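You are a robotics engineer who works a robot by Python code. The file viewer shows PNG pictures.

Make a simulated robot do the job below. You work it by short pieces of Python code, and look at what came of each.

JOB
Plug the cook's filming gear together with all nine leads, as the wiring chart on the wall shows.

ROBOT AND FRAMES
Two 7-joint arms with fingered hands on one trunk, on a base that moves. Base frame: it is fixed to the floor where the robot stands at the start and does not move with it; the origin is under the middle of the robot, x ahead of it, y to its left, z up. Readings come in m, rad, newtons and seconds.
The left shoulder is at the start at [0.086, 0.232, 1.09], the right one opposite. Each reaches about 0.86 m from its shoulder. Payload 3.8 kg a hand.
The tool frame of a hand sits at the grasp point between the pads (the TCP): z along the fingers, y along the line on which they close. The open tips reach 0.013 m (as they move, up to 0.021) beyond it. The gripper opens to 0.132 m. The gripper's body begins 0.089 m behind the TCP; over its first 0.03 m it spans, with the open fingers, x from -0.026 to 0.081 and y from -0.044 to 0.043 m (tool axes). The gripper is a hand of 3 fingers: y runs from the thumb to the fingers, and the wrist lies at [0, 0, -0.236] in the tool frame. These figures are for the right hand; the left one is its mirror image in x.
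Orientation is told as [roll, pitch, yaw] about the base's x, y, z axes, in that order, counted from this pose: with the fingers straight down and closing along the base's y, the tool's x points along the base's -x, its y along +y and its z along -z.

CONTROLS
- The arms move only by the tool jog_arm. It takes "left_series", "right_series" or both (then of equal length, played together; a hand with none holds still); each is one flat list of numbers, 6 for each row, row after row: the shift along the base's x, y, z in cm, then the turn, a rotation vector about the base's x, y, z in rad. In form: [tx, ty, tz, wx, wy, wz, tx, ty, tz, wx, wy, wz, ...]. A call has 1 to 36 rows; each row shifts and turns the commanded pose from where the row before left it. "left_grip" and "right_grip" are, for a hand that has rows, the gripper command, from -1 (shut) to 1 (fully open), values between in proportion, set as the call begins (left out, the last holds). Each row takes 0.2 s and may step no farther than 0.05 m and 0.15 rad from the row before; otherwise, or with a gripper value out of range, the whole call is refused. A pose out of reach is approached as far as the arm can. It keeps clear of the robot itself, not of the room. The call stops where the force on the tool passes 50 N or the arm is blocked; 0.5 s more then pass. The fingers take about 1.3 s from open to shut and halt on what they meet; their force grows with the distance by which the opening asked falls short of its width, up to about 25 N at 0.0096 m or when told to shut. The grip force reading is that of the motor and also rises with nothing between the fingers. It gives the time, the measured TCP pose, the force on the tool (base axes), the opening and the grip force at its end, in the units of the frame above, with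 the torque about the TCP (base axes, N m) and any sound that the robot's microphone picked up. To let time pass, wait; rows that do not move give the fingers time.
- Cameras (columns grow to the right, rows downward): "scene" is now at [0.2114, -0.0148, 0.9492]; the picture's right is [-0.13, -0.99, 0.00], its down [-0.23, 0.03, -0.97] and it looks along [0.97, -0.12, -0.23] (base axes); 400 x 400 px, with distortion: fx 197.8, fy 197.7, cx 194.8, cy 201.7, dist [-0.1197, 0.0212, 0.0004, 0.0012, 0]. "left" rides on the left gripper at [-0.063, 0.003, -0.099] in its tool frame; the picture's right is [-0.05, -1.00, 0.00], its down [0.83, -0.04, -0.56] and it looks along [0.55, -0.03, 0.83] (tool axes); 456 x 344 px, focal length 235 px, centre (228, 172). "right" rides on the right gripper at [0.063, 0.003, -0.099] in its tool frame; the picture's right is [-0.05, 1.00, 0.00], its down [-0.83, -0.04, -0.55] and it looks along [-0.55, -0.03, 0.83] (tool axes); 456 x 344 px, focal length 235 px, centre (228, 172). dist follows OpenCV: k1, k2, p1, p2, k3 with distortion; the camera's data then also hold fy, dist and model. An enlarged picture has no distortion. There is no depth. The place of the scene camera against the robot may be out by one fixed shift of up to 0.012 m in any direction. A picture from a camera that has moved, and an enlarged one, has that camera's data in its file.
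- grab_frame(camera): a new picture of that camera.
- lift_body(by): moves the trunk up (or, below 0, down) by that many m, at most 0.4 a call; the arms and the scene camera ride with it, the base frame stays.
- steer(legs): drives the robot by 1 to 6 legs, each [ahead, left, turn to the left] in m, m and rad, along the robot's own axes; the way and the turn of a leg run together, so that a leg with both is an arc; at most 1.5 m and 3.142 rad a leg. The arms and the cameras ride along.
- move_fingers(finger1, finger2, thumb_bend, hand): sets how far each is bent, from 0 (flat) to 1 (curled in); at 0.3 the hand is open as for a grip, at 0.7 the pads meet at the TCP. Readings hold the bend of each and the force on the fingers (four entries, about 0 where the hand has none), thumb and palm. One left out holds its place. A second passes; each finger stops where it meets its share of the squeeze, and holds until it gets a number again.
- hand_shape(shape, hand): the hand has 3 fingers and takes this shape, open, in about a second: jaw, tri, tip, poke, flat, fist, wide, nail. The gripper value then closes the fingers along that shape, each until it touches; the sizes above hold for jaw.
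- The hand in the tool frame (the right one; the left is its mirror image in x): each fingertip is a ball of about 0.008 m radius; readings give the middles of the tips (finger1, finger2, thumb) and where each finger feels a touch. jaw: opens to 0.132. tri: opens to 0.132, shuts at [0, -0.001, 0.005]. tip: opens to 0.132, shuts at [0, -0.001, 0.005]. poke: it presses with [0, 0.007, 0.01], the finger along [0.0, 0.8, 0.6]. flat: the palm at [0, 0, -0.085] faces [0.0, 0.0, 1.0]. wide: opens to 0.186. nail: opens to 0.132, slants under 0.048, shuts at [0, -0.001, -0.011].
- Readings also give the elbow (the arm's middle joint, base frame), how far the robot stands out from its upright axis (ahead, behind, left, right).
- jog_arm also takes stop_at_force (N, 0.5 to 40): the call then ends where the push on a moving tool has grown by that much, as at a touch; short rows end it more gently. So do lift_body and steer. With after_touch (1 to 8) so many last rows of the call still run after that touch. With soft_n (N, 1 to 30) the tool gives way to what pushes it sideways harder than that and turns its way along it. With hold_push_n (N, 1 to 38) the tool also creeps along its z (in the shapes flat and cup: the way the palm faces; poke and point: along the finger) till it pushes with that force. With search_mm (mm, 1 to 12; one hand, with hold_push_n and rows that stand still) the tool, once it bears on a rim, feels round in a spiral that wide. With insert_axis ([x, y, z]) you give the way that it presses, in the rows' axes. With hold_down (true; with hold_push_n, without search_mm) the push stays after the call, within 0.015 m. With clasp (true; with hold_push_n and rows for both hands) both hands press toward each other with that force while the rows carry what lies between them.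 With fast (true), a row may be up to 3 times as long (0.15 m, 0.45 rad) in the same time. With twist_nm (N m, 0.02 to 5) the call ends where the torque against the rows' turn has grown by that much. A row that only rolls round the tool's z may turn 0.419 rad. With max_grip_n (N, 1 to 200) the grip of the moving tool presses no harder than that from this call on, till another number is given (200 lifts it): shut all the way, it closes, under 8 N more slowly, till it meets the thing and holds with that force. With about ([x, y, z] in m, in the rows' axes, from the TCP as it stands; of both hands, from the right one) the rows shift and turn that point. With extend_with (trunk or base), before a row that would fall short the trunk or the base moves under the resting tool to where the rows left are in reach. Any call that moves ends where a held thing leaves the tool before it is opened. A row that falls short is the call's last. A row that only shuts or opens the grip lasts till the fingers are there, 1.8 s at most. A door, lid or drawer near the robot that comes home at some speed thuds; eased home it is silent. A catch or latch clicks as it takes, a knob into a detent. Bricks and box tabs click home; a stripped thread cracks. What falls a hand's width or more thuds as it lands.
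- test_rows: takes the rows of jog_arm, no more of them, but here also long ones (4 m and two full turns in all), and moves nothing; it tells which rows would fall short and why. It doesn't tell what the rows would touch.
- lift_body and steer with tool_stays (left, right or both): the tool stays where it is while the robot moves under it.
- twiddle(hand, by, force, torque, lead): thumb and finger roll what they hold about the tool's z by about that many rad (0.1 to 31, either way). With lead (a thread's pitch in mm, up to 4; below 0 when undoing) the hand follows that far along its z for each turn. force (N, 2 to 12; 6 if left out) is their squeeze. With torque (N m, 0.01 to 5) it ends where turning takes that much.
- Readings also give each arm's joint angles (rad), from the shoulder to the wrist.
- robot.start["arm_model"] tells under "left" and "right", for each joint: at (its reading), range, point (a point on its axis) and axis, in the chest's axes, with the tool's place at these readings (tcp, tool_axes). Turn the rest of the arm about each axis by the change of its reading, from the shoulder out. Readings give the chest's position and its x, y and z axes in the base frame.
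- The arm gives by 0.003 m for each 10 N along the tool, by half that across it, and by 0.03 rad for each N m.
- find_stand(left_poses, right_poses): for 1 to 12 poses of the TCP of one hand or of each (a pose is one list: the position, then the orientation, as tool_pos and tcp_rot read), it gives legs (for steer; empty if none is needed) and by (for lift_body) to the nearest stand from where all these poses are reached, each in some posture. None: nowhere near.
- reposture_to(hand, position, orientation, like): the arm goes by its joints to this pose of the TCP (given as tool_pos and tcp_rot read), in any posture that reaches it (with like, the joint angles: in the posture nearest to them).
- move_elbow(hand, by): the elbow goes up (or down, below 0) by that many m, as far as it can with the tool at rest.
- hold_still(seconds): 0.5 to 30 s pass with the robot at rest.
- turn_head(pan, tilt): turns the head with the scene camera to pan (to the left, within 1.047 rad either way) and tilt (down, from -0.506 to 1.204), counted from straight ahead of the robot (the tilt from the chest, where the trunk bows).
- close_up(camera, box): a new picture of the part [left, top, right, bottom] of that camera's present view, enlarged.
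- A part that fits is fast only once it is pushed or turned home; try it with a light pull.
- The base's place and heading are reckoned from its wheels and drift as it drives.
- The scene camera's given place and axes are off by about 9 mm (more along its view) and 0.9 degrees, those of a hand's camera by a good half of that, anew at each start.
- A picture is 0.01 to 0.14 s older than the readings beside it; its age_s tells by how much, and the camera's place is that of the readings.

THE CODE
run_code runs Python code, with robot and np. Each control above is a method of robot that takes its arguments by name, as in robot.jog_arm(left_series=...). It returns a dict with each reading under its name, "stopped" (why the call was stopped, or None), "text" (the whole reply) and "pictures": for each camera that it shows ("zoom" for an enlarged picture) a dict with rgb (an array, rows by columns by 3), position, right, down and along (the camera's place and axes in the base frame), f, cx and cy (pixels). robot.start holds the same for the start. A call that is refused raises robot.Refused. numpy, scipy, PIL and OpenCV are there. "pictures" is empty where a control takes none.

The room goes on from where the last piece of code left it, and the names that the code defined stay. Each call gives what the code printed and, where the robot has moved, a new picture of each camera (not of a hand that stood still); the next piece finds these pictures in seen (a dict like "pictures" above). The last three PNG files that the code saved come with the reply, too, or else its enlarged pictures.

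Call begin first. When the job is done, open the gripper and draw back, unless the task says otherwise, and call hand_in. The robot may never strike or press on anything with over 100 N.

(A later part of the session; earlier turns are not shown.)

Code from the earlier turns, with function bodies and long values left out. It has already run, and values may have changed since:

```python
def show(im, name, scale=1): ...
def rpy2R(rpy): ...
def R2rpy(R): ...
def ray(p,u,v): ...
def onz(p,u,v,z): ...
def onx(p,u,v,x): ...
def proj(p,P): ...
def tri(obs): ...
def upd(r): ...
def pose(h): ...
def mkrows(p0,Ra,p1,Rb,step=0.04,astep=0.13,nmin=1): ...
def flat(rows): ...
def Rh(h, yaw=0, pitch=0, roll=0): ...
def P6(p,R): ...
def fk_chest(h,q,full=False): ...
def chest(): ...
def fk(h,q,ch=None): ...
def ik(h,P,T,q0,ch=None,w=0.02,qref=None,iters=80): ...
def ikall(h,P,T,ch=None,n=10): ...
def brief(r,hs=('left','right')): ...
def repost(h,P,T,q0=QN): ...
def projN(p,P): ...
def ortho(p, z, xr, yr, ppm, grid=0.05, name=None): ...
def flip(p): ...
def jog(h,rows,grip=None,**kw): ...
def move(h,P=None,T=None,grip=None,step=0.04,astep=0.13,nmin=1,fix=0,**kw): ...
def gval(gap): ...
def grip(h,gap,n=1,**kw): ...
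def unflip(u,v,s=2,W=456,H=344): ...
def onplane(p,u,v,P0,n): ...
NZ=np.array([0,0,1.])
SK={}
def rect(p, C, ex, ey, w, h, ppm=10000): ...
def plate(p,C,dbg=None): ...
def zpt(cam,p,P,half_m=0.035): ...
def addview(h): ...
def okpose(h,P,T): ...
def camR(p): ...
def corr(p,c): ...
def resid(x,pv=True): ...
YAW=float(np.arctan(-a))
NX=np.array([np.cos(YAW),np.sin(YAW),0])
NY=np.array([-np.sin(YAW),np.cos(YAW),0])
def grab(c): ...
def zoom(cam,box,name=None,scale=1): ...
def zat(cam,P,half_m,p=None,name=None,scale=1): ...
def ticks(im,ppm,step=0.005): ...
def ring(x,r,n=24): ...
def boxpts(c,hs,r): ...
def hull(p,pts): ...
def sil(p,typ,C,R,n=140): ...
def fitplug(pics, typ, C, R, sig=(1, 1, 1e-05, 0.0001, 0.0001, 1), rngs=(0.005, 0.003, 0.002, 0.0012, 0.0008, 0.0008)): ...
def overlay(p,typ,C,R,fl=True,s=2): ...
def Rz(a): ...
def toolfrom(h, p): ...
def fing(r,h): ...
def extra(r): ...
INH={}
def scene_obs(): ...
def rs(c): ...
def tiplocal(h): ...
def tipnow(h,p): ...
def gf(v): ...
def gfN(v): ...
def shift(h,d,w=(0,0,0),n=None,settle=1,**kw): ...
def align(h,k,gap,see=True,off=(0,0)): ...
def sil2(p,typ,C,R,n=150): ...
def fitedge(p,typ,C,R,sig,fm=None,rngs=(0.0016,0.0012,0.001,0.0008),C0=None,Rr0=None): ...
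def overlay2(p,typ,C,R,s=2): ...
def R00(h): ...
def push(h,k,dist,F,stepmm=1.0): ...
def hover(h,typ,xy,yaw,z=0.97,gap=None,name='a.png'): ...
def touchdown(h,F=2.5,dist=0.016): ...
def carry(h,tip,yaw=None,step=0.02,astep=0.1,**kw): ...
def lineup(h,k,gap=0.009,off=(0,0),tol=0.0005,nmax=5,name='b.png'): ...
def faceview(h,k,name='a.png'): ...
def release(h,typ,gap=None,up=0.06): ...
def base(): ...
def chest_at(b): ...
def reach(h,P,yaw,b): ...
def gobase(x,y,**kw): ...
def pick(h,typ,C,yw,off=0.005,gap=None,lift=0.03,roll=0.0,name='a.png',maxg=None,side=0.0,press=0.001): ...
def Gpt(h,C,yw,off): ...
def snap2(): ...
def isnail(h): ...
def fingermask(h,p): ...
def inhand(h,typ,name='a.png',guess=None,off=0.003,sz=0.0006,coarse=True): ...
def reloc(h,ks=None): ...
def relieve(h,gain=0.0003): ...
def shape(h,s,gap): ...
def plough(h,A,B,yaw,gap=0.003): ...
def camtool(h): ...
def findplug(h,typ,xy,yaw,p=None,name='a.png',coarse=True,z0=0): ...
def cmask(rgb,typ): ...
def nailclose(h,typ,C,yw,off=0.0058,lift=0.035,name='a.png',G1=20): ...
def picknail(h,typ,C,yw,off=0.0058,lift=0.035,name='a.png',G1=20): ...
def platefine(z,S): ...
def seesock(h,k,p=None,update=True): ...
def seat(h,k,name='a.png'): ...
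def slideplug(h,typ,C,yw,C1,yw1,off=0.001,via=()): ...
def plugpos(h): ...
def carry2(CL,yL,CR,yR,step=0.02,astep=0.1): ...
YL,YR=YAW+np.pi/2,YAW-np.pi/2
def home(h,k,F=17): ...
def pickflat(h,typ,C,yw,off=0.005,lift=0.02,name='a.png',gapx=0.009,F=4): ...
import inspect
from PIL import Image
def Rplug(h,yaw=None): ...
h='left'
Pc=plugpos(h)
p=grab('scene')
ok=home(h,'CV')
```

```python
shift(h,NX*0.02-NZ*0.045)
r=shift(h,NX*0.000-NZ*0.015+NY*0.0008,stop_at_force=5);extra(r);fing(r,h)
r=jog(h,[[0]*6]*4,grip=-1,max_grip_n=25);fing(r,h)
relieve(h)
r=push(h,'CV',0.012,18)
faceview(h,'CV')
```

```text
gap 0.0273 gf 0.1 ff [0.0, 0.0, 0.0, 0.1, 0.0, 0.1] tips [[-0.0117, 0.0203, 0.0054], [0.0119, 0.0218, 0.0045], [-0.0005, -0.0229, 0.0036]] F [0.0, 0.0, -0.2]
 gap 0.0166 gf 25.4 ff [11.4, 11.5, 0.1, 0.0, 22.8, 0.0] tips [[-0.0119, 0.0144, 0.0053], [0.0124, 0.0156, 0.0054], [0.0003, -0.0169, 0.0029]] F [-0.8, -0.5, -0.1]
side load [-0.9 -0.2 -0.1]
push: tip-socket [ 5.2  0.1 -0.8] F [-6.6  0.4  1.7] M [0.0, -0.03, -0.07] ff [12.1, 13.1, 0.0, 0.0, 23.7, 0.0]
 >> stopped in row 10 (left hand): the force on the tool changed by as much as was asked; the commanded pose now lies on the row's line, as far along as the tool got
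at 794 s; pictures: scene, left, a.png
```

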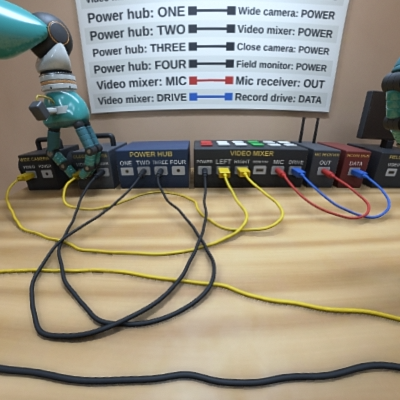

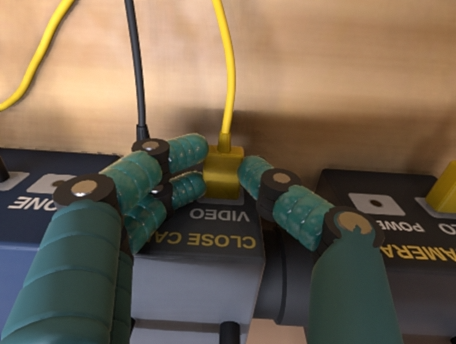

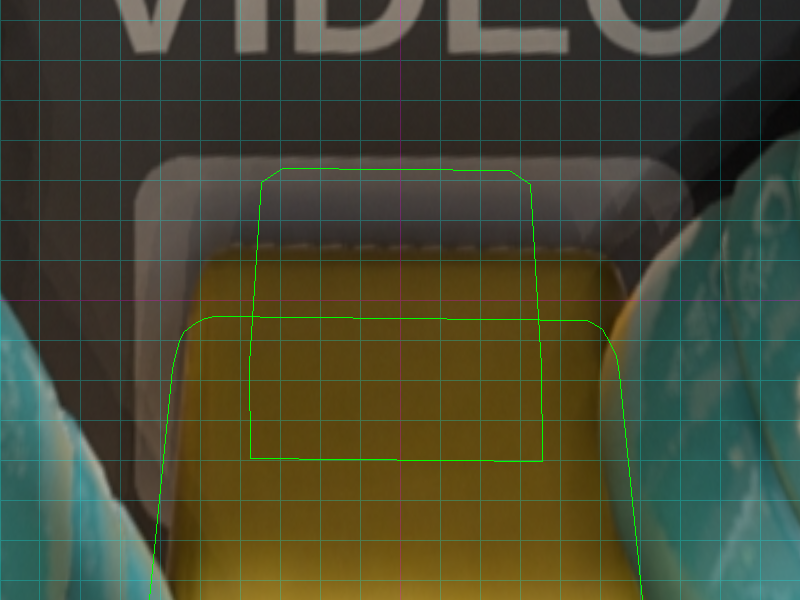

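```python
release(h,'yellow',gap=0.027)
faceview(h,'CV')
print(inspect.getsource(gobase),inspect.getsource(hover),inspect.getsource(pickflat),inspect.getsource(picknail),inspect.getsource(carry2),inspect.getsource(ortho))
r=move('left',[0.76,0.2,1.06],Rh('left',YAW))
r=move('right',[0.76,-0.42,1.06],Rh('right',YAW))
gobase(0.17,-0.11)
upd(robot.turn_head(pan=0,tilt=0.6))
p=grab('scene'); Image.fromarray(p['rgb']).resize((1000,1000),Image.BICUBIC).save('s.png')
print(pose('left')[0],pose('right')[0],base())
```

```text
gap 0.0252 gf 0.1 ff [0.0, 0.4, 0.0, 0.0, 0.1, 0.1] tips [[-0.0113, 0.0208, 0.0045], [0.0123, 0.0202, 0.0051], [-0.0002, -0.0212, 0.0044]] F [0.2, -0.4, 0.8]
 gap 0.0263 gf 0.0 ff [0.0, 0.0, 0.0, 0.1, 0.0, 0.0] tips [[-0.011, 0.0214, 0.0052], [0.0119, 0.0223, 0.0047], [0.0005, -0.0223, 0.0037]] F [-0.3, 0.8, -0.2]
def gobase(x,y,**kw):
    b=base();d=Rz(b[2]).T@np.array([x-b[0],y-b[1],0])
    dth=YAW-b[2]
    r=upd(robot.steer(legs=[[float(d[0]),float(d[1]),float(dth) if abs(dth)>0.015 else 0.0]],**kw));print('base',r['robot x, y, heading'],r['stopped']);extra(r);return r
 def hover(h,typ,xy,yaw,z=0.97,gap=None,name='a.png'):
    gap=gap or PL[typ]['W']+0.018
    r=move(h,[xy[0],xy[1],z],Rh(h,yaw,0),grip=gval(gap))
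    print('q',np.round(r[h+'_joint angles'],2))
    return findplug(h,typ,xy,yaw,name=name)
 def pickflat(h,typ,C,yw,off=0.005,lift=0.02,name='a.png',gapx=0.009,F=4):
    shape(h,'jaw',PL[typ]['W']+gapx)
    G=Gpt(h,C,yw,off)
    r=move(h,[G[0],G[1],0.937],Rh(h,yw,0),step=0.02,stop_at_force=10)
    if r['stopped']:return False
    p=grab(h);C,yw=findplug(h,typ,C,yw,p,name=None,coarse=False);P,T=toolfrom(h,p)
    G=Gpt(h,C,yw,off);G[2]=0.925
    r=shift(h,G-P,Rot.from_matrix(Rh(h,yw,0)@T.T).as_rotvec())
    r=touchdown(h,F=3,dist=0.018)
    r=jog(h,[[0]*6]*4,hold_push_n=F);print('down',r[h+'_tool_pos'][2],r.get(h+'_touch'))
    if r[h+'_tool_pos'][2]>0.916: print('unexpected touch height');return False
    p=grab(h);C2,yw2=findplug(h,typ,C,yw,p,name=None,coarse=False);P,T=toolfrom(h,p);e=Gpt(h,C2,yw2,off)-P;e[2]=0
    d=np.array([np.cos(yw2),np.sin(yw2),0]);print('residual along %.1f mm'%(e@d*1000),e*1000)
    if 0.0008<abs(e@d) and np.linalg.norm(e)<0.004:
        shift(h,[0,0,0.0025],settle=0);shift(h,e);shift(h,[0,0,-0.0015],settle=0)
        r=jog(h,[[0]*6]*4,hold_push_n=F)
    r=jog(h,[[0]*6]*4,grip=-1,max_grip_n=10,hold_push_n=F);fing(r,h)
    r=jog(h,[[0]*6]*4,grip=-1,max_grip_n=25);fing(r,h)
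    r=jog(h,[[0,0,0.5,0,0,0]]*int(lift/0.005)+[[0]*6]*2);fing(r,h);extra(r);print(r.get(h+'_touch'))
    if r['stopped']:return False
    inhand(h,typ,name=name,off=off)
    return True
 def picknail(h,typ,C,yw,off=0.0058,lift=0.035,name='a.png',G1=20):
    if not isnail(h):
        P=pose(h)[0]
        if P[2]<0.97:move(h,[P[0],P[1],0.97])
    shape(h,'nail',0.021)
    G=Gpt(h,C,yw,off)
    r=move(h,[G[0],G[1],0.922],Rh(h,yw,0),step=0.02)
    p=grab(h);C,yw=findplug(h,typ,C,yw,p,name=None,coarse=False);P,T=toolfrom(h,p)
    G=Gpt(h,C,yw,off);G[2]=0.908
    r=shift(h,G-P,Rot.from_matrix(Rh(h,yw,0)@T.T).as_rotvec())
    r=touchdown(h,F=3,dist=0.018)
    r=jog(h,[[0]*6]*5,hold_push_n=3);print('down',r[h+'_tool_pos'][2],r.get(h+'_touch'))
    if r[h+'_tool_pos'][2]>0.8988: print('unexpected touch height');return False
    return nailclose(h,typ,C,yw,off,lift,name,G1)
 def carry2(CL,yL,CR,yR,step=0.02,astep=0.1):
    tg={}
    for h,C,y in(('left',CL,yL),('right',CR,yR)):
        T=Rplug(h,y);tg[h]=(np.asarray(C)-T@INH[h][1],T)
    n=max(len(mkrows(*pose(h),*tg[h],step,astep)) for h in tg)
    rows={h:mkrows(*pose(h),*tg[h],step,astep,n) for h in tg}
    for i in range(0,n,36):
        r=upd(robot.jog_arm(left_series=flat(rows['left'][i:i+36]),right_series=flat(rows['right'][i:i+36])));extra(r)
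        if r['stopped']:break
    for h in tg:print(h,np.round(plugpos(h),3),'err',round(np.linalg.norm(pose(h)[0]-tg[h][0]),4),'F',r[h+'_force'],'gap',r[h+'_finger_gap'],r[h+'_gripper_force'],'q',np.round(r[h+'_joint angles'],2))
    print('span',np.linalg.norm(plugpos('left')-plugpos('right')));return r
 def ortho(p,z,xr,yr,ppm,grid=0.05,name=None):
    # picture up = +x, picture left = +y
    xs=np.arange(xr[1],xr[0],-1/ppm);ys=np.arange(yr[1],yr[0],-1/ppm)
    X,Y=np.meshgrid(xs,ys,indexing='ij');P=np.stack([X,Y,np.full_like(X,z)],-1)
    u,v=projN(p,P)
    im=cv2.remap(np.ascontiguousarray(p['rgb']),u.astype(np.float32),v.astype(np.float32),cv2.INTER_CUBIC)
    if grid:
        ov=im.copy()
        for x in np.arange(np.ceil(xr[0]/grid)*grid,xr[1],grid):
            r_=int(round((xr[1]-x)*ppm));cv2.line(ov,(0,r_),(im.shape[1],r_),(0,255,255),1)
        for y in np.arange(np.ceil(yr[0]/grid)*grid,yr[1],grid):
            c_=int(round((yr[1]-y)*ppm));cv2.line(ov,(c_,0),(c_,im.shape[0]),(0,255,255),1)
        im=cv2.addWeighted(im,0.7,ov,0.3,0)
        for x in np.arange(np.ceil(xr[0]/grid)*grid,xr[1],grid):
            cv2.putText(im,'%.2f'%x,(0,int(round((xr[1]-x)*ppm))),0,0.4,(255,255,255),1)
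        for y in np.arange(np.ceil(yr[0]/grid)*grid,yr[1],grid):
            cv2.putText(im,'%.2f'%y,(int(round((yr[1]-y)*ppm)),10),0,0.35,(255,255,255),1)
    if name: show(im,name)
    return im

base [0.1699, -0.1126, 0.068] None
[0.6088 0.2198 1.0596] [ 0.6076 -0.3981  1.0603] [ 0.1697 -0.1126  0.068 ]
at 804 s; pictures: scene, right, left, a.png, s.png
```

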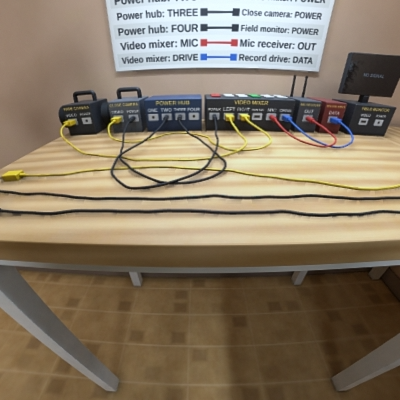

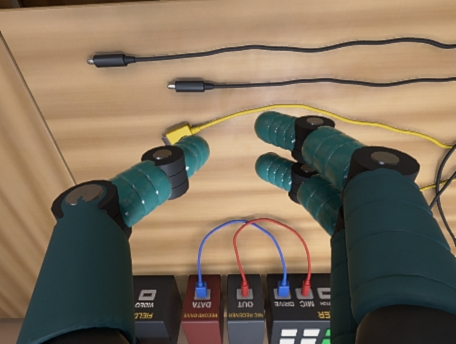

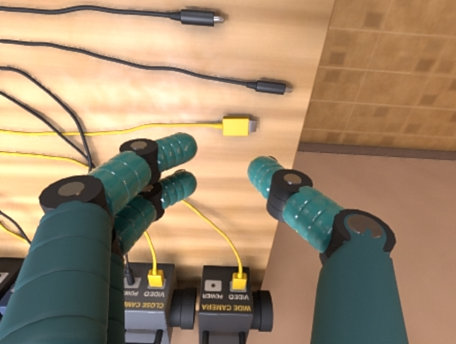

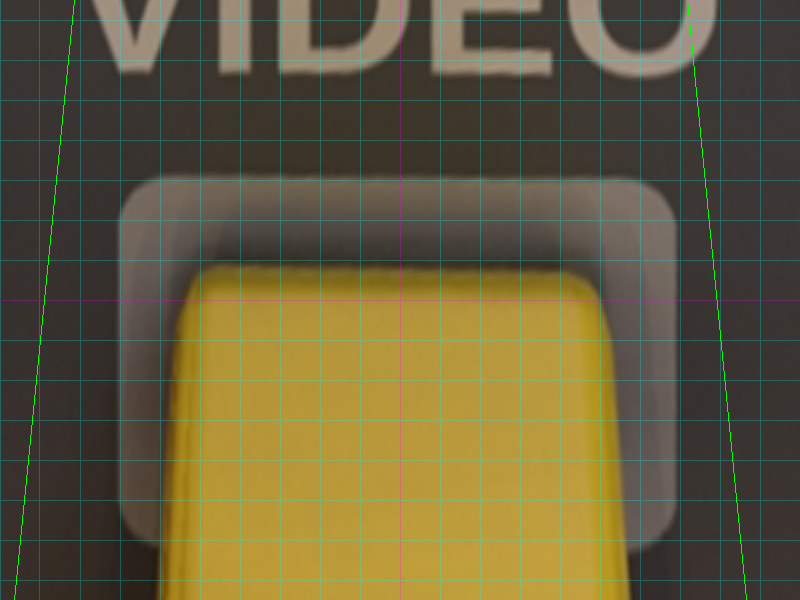

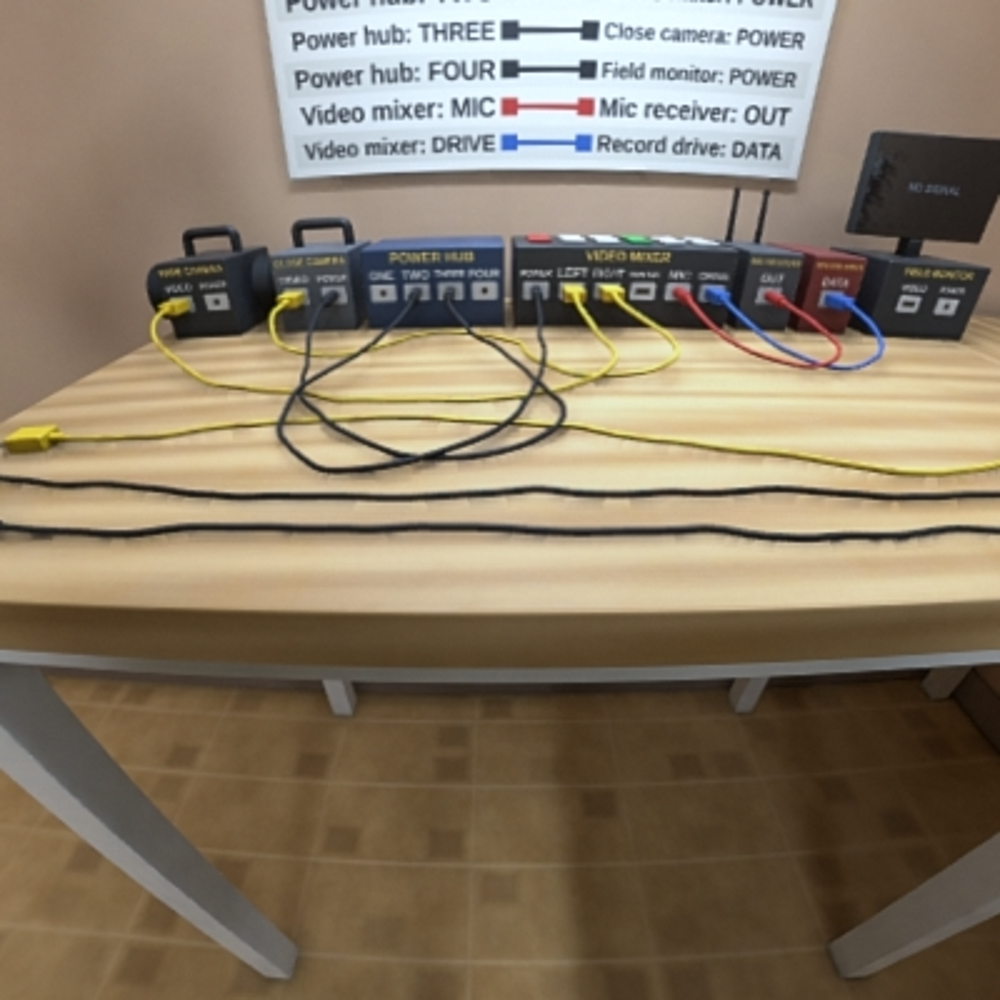

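```python
a=ortho(grab('left'),0.905,(0.50,0.78),(0.05,0.36),2500,0.05,'a.png')
b=ortho(grab('right'),0.905,(0.50,0.78),(-0.60,-0.29),2500,0.05,'b.png')
for hh,P,yw in(('left',[0.65,0.238,0.915],1.6),('right',[0.668,-0.458,0.915],-1.1),('left',[0.60,0.265,0.9],1.7),('right',[0.61,-0.44,0.9],-1.5),('left',[0.555,0.2,0.9],1.7),('right',[0.585,-0.515,0.9],-1.5)):
    print(hh,P,[ (bx,reach(hh,P,yw,np.array([bx,-0.11,YAW]))) for bx in (0.12,0.17,0.22,0.27)])
```

```text
left [0.65, 0.238, 0.915] [(0.12, (np.float64(3.1820935709961756e-16), np.float64(0.2907528888973683), array([ 1.1814,  0.9406, -0.77  ,  1.307 ,  1.2882, -1.7164,  0.4775]))), (0.17, (np.float64(2.936087899557999e-16), np.float64(0.3253835089031629), array([ 1.1043,  1.0868, -0.7932,  1.5717,  1.377 , -1.6817,  0.6106]))), (0.22, (np.float64(2.770691570799066e-16), np.float64(0.3626912477555786), array([ 1.0202,  1.2139, -0.7786,  1.7975,  1.4313, -1.6444,  0.7153]))), (0.27, (np.float64(2.702498393039622e-16), np.float64(0.4052272588543724), array([ 0.9212,  1.3317, -0.7361,  1.9984,  1.4678, -1.6019,  0.8006])))]
right [0.668, -0.458, 0.915] [(0.12, (np.float64(3.1977151195601827e-16), np.float64(0.31992498553372495), array([ 1.0732,  1.1057, -0.7164,  1.3729,  1.3438, -1.6872,  0.0073]))), (0.17, (np.float64(1.8292578827036132e-16), np.float64(0.363827240532987), array([ 0.9735,  1.2448, -0.7105,  1.6247,  1.4236, -1.6433,  0.1305]))), (0.22, (np.float64(2.5099311158704816e-16), np.float64(0.416732712045186), array([ 0.8621,  1.3708, -0.6716,  1.842 ,  1.4775, -1.5904,  0.2287]))), (0.27, (np.float64(2.7122270058255845e-16), np.float64(0.47720842646851036), array([ 0.7307,  1.4961, -0.6078,  2.0361,  1.5189, -1.5202,  0.3087])))]
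left [0.6, 0.265, 0.9] [(0.12, (np.float64(3.1713901282702687e-16), np.float64(0.3484360520579559), array([ 1.0499,  1.1021, -0.7608,  1.5288,  1.3536, -1.6587,  0.6325]))), (0.17, (np.float64(1.8988364862785063e-16), np.float64(0.3913329735134805), array([ 0.9554,  1.2345, -0.7459,  1.7553,  1.4108, -1.6158,  0.7338]))), (0.22, (np.float64(2.444118625450261e-16), np.float64(0.4426941228904935), array([ 0.844 ,  1.3585, -0.7016,  1.955 ,  1.4491, -1.5644,  0.8141]))), (0.27, (np.float64(3.1565701886288913e-16), np.float64(0.37845903839609063), array([ 0.708 ,  1.485 , -0.6329,  2.1348,  1.4776, -1.4942,  0.8773])))]
right [0.61, -0.44, 0.9] [(0.12, (np.float64(2.524127375430437e-16), np.float64(0.38554024390595787), array([ 0.9567,  1.2248, -0.7296,  1.6748,  1.4031, -1.6216,  0.5906]))), (0.17, (np.float64(2.748512199446794e-16), np.float64(0.4359456551096623), array([ 0.8542,  1.3449, -0.6986,  1.8886,  1.4467, -1.5712,  0.6912]))), (0.22, (np.float64(2.2723057094797385e-16), np.float64(0.4321480958234658), array([ 0.7344,  1.4614, -0.6444,  2.0811,  1.4753, -1.5086,  0.7764]))), (0.27, (np.float64(4.230464619673663e-16), np.float64(0.2556101974525844), array([ 0.5925,  1.5872, -0.5739,  2.2577,  1.4942, -1.4199,  0.8497])))]
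left [0.555, 0.2, 0.9] [(0.12, (np.float64(3.38233253762228e-16), np.float64(0.37257806088061374), array([ 1.0616,  1.132 , -0.8435,  1.8059,  1.3937, -1.6346,  0.9042]))), (0.17, (np.float64(3.6783781461623837e-16), np.float64(0.40475874691545366), array([ 0.9827,  1.24  , -0.8204,  2.0107,  1.4196, -1.6024,  1.0022]))), (0.22, (np.float64(2.600158618930466e-16), np.float64(0.3148854456225991), array([ 0.8898,  1.3415, -0.7779,  2.1984,  1.4322, -1.5665,  1.0878]))), (0.27, (np.float64(3.394902863054224e-16), np.float64(0.14035271324073628), array([ 0.7781,  1.4424, -0.7179,  2.3729,  1.4338, -1.5213,  1.1629])))]
right [0.585, -0.515, 0.9] [(0.12, (np.float64(3.5991790264187813e-16), np.float64(0.4424644928420163), array([ 0.7821,  1.3776, -0.6098,  1.6774,  1.4574, -1.5647,  0.4312]))), (0.17, (np.float64(3.2017470413061028e-16), np.float64(0.5361250113807816), array([ 0.6287,  1.5217, -0.5533,  1.8762,  1.5201, -1.471 ,  0.5064]))), (0.22, (np.float64(1.998956547267096e-16), np.float64(0.4599606396986884), array([ 0.4582,  1.6984, -0.5038,  2.0533,  1.5864, -1.3154,  0.5597]))), (0.27, (np.float64(3.9637205674376292e-16), np.float64(0.2918497339259605), array([ 0.4194,  1.9372, -0.6354,  2.2214,  1.6549, -1.0634,  0.5855])))]
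at 804 s; pictures: a.png, b.png
```

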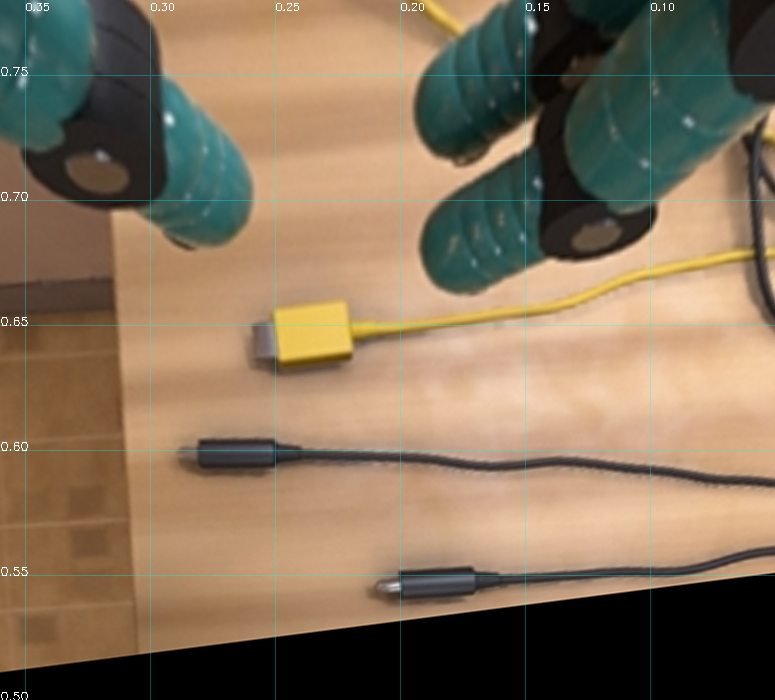

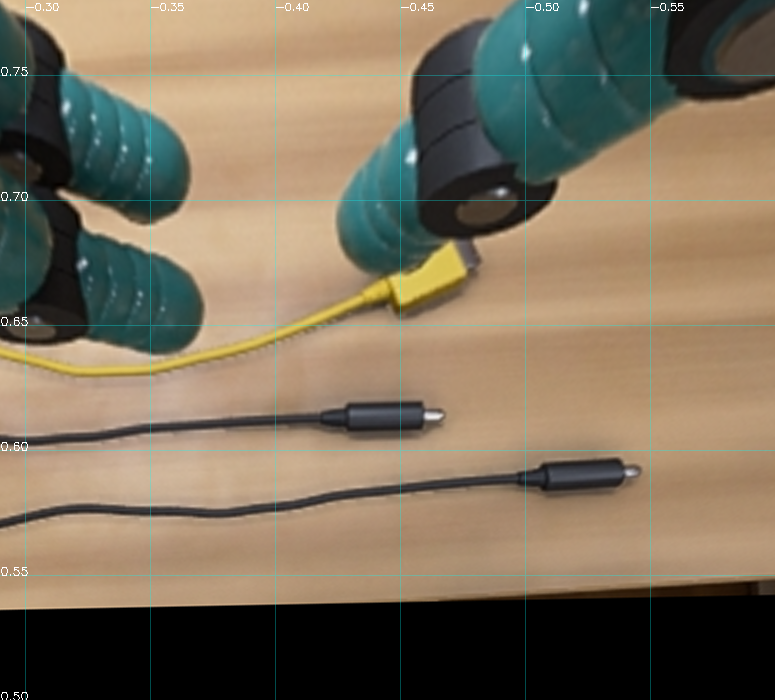

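```python
CR,ywR=hover('right','yellow',(0.671,-0.463),-1.1,name='b.png')
CL,ywL=hover('left','yellow',(0.647,0.235),1.66,name='a.png')
print(CR,ywR,CL,ywL)
```

```text
q [ 1.26  1.38 -1.04  1.61  1.63 -1.57  0.12]
plug yellow [ 0.6705 -0.458   0.9055] yaw -1.138 score 0.99 149 0.16
q [ 1.32  1.18 -1.    1.58  1.56 -1.64  0.7 ]
plug yellow [0.6452 0.2375 0.9055] yaw 1.694 score 1.00 147 0.13
[ 0.6705 -0.458   0.9055] -1.138228626570079 [0.6452 0.2375 0.9055] 1.6937681012748094
at 810 s; pictures: scene, right, left, b.png, a.png
```

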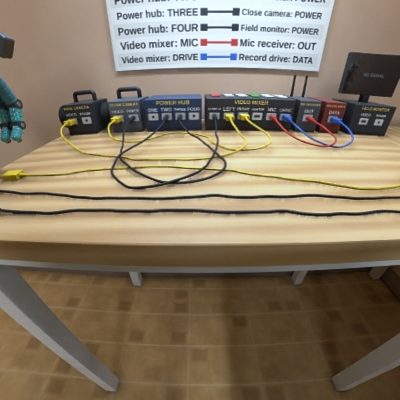

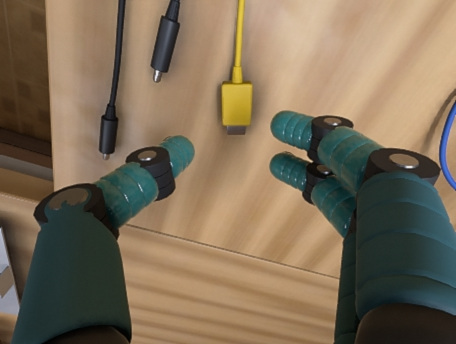

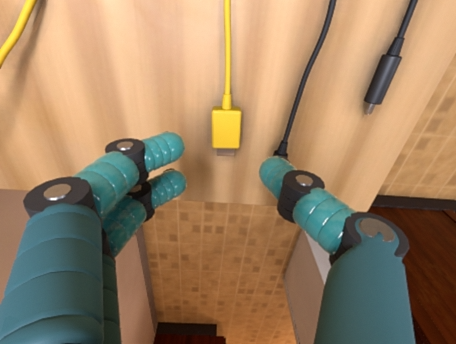

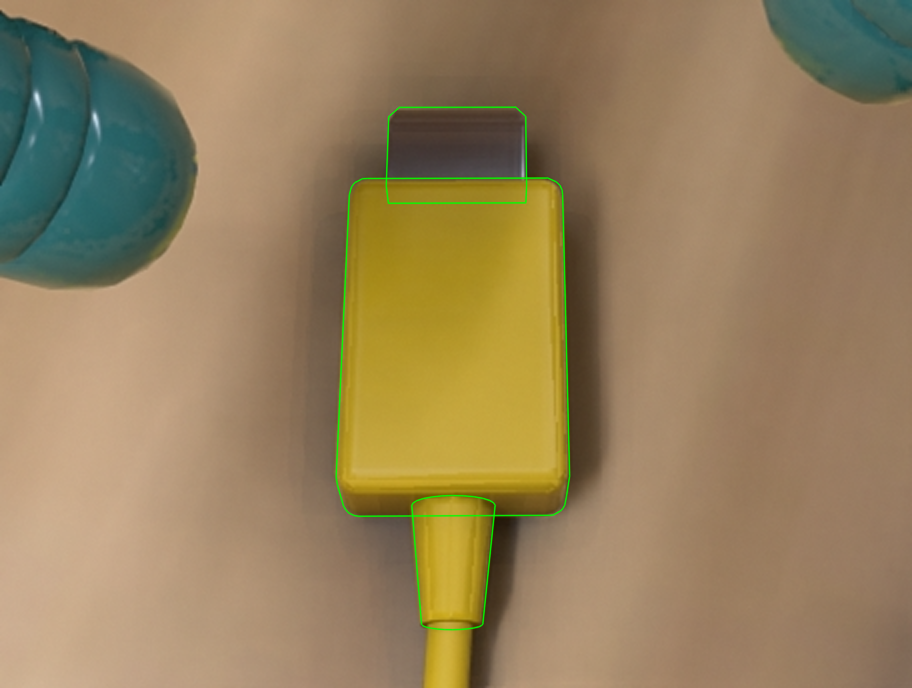

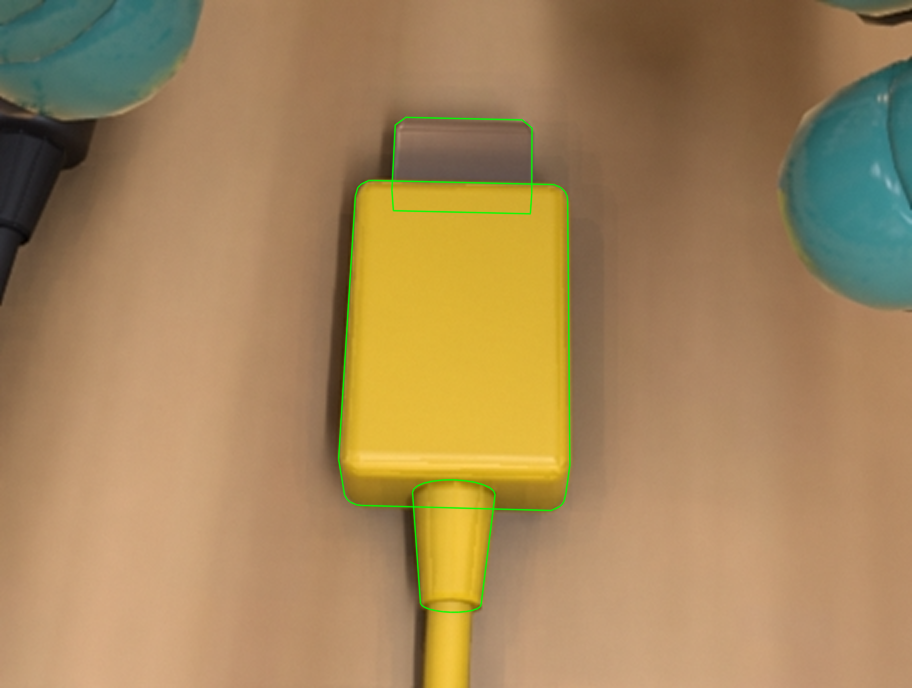

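```python
ok=pickflat('right','yellow',CR,ywR,off=0.005,lift=0.02,name='b.png')
print(ok)
if ok:
    CL,ywL=findplug('left','yellow',CL,ywL,name=None)
    ok=pickflat('left','yellow',CL,ywL,off=0.006,lift=0.02,name='a.png');print(ok)
```

```text
plug yellow [ 0.6704 -0.457   0.9055] yaw -1.135 score 0.00 146 0.14
touch z 0.9148 F [-0.3, -0.3, 0.7] [0.1, 0.1, 0.1, 0.1, 0.2, 0.0] stopped
down 0.9156 [[0.0107, 0.0223, 0.0139], [-0.0121, 0.0221, 0.015], None]
plug yellow [ 0.6707 -0.459   0.9055] yaw -1.138 score 0.00 145 0.2
residual along 0.0 mm [0.2176 0.0795 0.    ]
 gap 0.0176 gf 10.0 ff [4.6, 4.1, 0.0, 0.0, 9.7, 0.1] tips [[0.0122, 0.0159, 0.0051], [-0.0121, 0.0153, 0.0058], [0.0002, -0.018, 0.0041]] F [-1.8, -0.4, 1.3]
 gap 0.0171 gf 17.4 ff [11.8, 11.0, 0.0, 0.1, 20.6, 0.1] tips [[0.0122, 0.0159, 0.0051], [-0.0121, 0.0153, 0.0058], [-0.0005, -0.0166, 0.0027]] F [-0.9, -0.4, 2.5]
 gap 0.0171 gf 17.3 ff [8.4, 8.5, 0.0, 0.0, 17.0, 0.0] tips [[0.0122, 0.0159, 0.0051], [-0.0121, 0.0153, 0.0058], [-0.0005, -0.0167, 0.0037]] F [0.0, -0.3, 0.7]
[[0.0089, 0.0109, 0.0047], [-0.0111, 0.0102, 0.0046], [0.0002, -0.0112, 0.0039]]
in hand yellow [-0.0056 -0.0015  0.0084] roll,pitch,yaw [-0.0155 -0.0096 -0.049 ] {'n': 115, 'rms': 0.1, 'sd': array([0.0002, 0.0001, 0.0005, 0.0261, 0.0138, 0.0044])}
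True
plug yellow [0.6438 0.2391 0.9055] yaw 1.693 score 1.00 147 0.14
plug yellow [0.6443 0.2371 0.9055] yaw 1.692 score 0.00 146 0.13
touch z 0.9151 F [0.0, 0.5, 0.6] [0.1, 0.2, 0.0, 0.0, 0.1, 0.0] stopped
down 0.9149 [[-0.0127, 0.0216, 0.0142], [0.0102, 0.0218, 0.0142], [-0.0021, -0.0269, 0.0136]]
plug yellow [0.645  0.2387 0.9055] yaw 1.694 score 0.00 143 0.15
residual along -0.1 mm [ 0.2289 -0.0766  0.    ]
 gap 0.0194 gf 9.7 ff [4.4, 4.5, 0.1, 0.0, 9.2, 0.1] tips [[-0.0121, 0.0158, 0.0053], [0.0121, 0.0158, 0.0042], [-0.0001, -0.0168, 0.0026]] F [-1.2, 0.4, 1.8]
 gap 0.018 gf 24.9 ff [11.2, 11.3, 0.0, 0.0, 22.7, 0.1] tips [[-0.0121, 0.0158, 0.0053], [0.0124, 0.0153, 0.0052], [0.0003, -0.0162, 0.0025]] F [-0.7, -0.2, 0.9]
 gap 0.0178 gf 24.4 ff [11.2, 11.2, 0.1, 0.1, 22.4, 0.0] tips [[-0.0121, 0.0158, 0.0053], [0.012, 0.0158, 0.0048], [0.0003, -0.0162, 0.0025]] F [-0.2, 0.3, -0.7]
[[-0.0119, 0.0103, 0.0037], [0.011, 0.0097, 0.0055], [-0.0004, -0.0118, 0.003]]
in hand yellow [0.0066 0.0015 0.0078] roll,pitch,yaw [ 0.0252 -0.0142  0.0011] {'n': 101, 'rms': 0.15, 'sd': array([0.0003, 0.0001, 0.0005, 0.028 , 0.0134, 0.005 ])}
True
at 830 s; pictures: scene, right, left, b.png, a.png
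```

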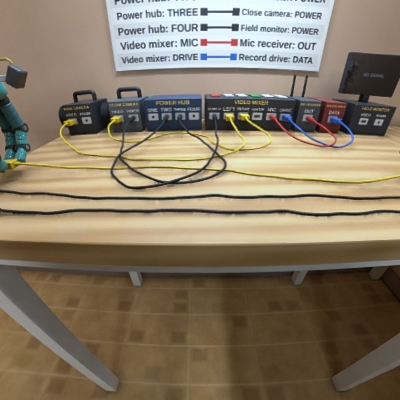

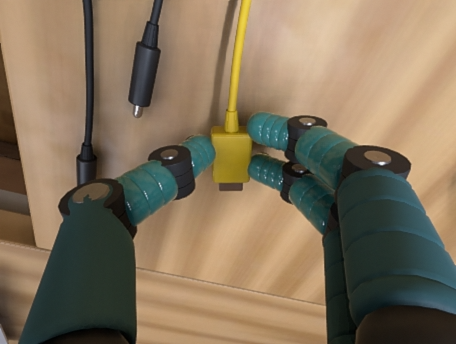

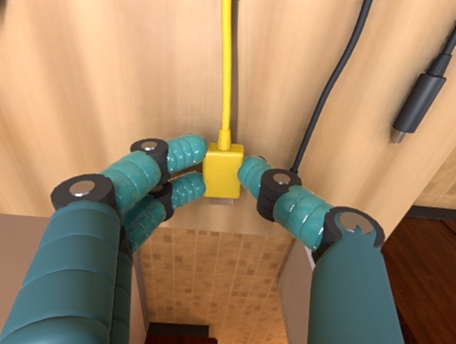

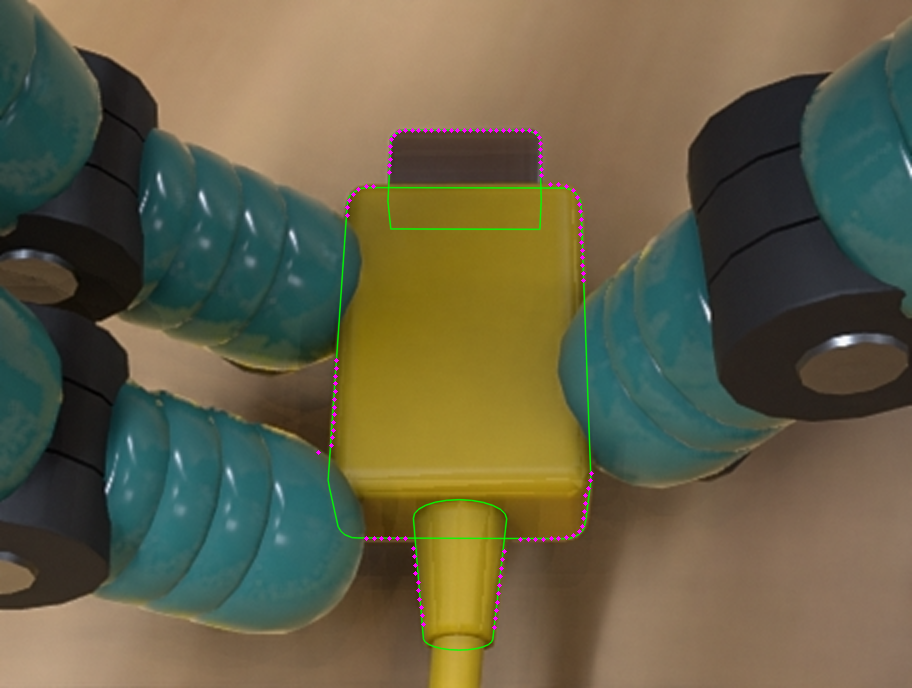

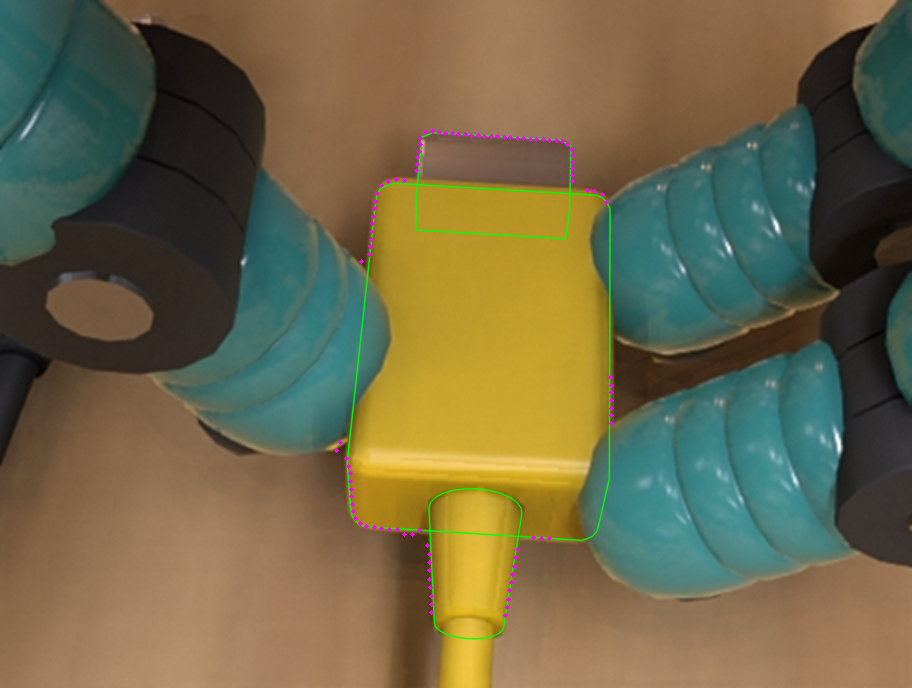

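```python
upd(robot.turn_head(pan=0,tilt=0.45))
r=carry2([0.635,0.235,0.97],YL,[0.665,-0.455,0.97],YR+0.1)
r=carry2([0.62,0.235,1.01],YL,[0.665,-0.46,1.01],YR)
p=grab('scene'); Image.fromarray(p['rgb']).resize((1000,1000),Image.BICUBIC).save('s.png')
```

```text
left [0.633 0.235 0.97 ] err 0.0016 F [-0.7, 0.0, -0.9] gap 0.0178 24.9 q [ 1.29  1.22 -0.96  1.68  1.56 -1.64  0.72]
right [ 0.666 -0.453  0.969] err 0.0021 F [-0.3, 0.3, 0.2] gap 0.0168 17.4 q [ 1.26  1.38 -1.    1.66  1.63 -1.57  0.42]
span 0.6892729644361913
left [0.62  0.234 1.01 ] err 0.0007 F [0.3, -0.6, -0.4] gap 0.0184 24.7 q [ 1.33  1.27 -0.91  1.72  1.63 -1.7   0.75]
right [ 0.665 -0.46   1.01 ] err 0.0006 F [-0.6, 0.2, -0.3] gap 0.0168 17.8 q [ 1.31  1.41 -0.96  1.64  1.67 -1.65  0.5 ]
span 0.6954710375569132
at 834 s; pictures: scene, right, left, s.png
```

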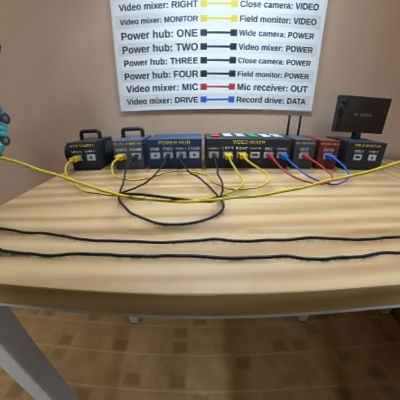

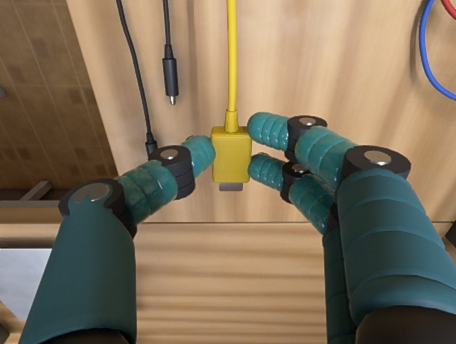

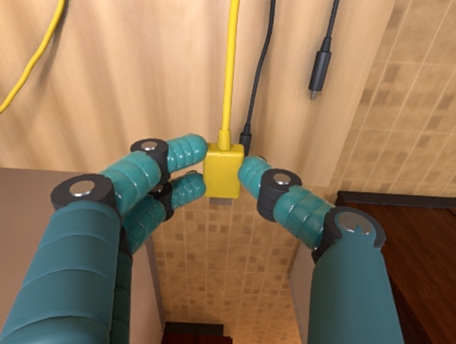

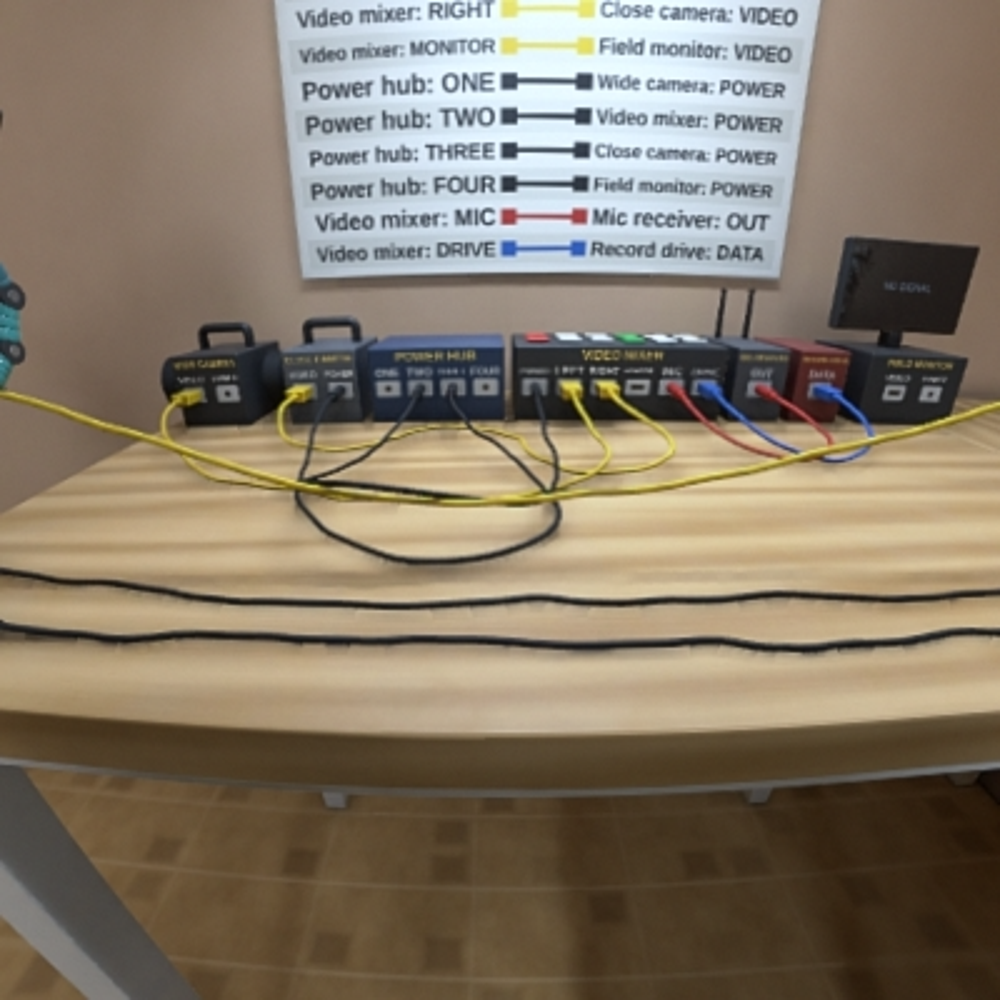

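```python
r=carry2([0.55,0.23,1.02],YL,[0.61,-0.465,1.02],YR,step=0.012)
p=grab('scene'); Image.fromarray(p['rgb']).resize((1000,1000),Image.BICUBIC).save('s.png')
```

```text
left [0.55  0.231 1.021] err 0.001 F [0.7, -0.9, -0.2] gap 0.0184 25.7 q [ 1.29  1.45 -0.88  2.02  1.73 -1.66  0.88]
right [ 0.609 -0.467  1.021] err 0.0018 F [-0.5, 0.0, 1.2] gap 0.0168 17.2 q [ 1.25  1.57 -0.92  1.86  1.75 -1.63  0.57]
span 0.6999248958667342
at 836 s; pictures: scene, right, left, s.png
```

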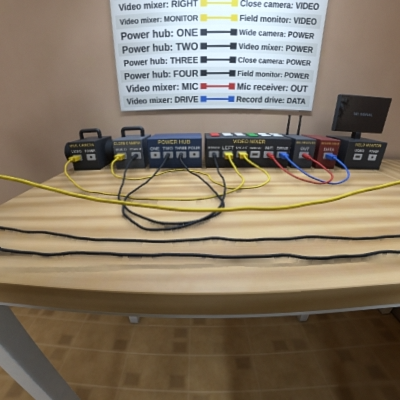

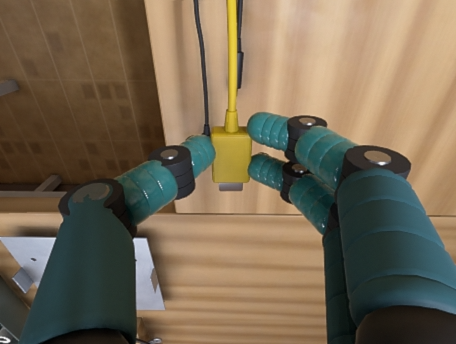

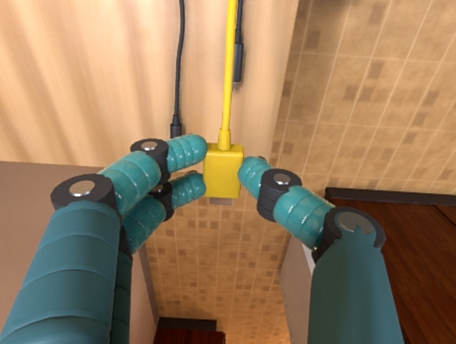

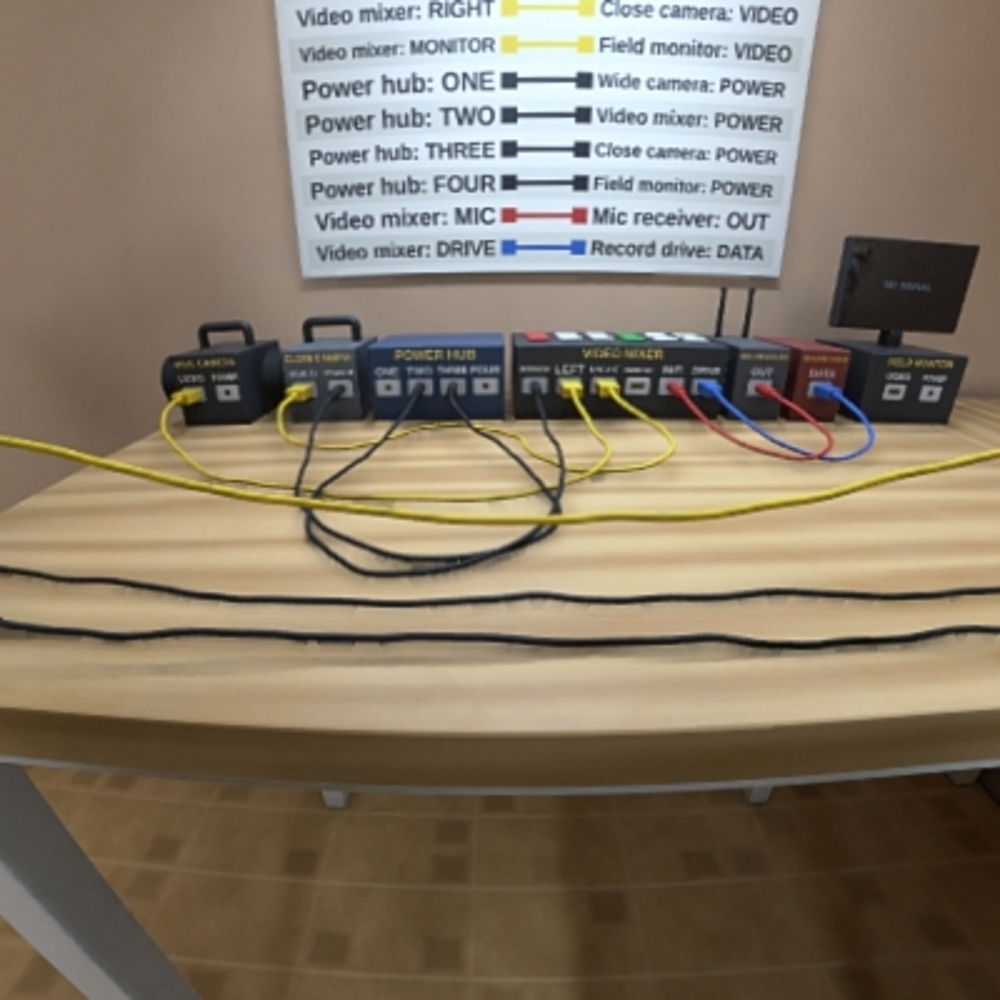

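```python
r=upd(robot.turn_head(pan=-1.04,tilt=0.55))
p=grab('scene'); Image.fromarray(p['rgb']).resize((1000,1000),Image.BICUBIC).save('s.png')
print(r['text'])
ortho(p,0.9,(-0.2,1.1),(-1.3,-0.3),800,0.1,'a.png')
```

```text
time_s: 837.8
left_tool_pos: [0.5484, 0.224, 1.0285]
left_tcp_rot: [0.026, -0.011, -1.508]
left_force: [0.4, -0.8, -0.2]
left_moment: [0.01, 0.01, 0.01]
left_finger_gap: 0.0184
left_gripper_force: 24.6
left_shape: jaw
left_bend: [0.66, 0.66, 0.65]
left_finger forces: [11.2, 11.3, 0.0, 0.1, 22.5, 0.1]
left_fingertips: [[-0.0121, 0.0158, 0.0053], [0.012, 0.0151, 0.0049], [0.0003, -0.0162, 0.0025]]
left_touch: [[-0.0116, 0.0101, 0.0039], [0.0118, 0.0095, 0.0039], [0.0006, -0.0109, 0.0035]]
left_joint angles: [1.29, 1.45, -0.876, 2.016, 1.728, -1.663, 0.881]
left_elbow: [0.3209, 0.4201, 1.2251]
right_tool_pos: [0.6099, -0.461, 1.029]
right_tcp_rot: [0.012, 0.003, -1.451]
right_force: [-0.4, -0.1, 0.6]
right_moment: [0.0, -0.01, 0.01]
right_finger_gap: 0.0168
right_gripper_force: 17.3
right_shape: jaw
right_bend: [0.66, 0.66, 0.65]
right_finger forces: [9.2, 7.7, 0.0, 0.1, 16.8, 0.0]
right_fingertips: [[0.0122, 0.0148, 0.0043], [-0.0121, 0.0153, 0.0058], [-0.0005, -0.0167, 0.0037]]
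right_touch: [[0.0088, 0.0107, 0.0044], [-0.0108, 0.01, 0.0046], [0.0004, -0.0115, 0.0047]]
right_joint angles: [1.255, 1.574, -0.918, 1.862, 1.749, -1.628, 0.571]
right_elbow: [0.362, -0.6269, 1.2388]
trunk travel left (down, up): [-0.477, 0.005]
robot x, y, heading: [0.1697, -0.1126, 0.068]
stands out: [0.472, 0.28, 0.585, 0.603]
chest position: [0.1567, -0.1078, 1.1787]
chest axes: [[0.9861, 0.0696, -0.151], [-0.0704, 0.9975, 0.0], [0.1506, 0.0106, 0.9885]]
head pan, tilt: [-0.799, 0.55]
cut short: leg 1
at 838 s; pictures: scene, s.png, a.png
```

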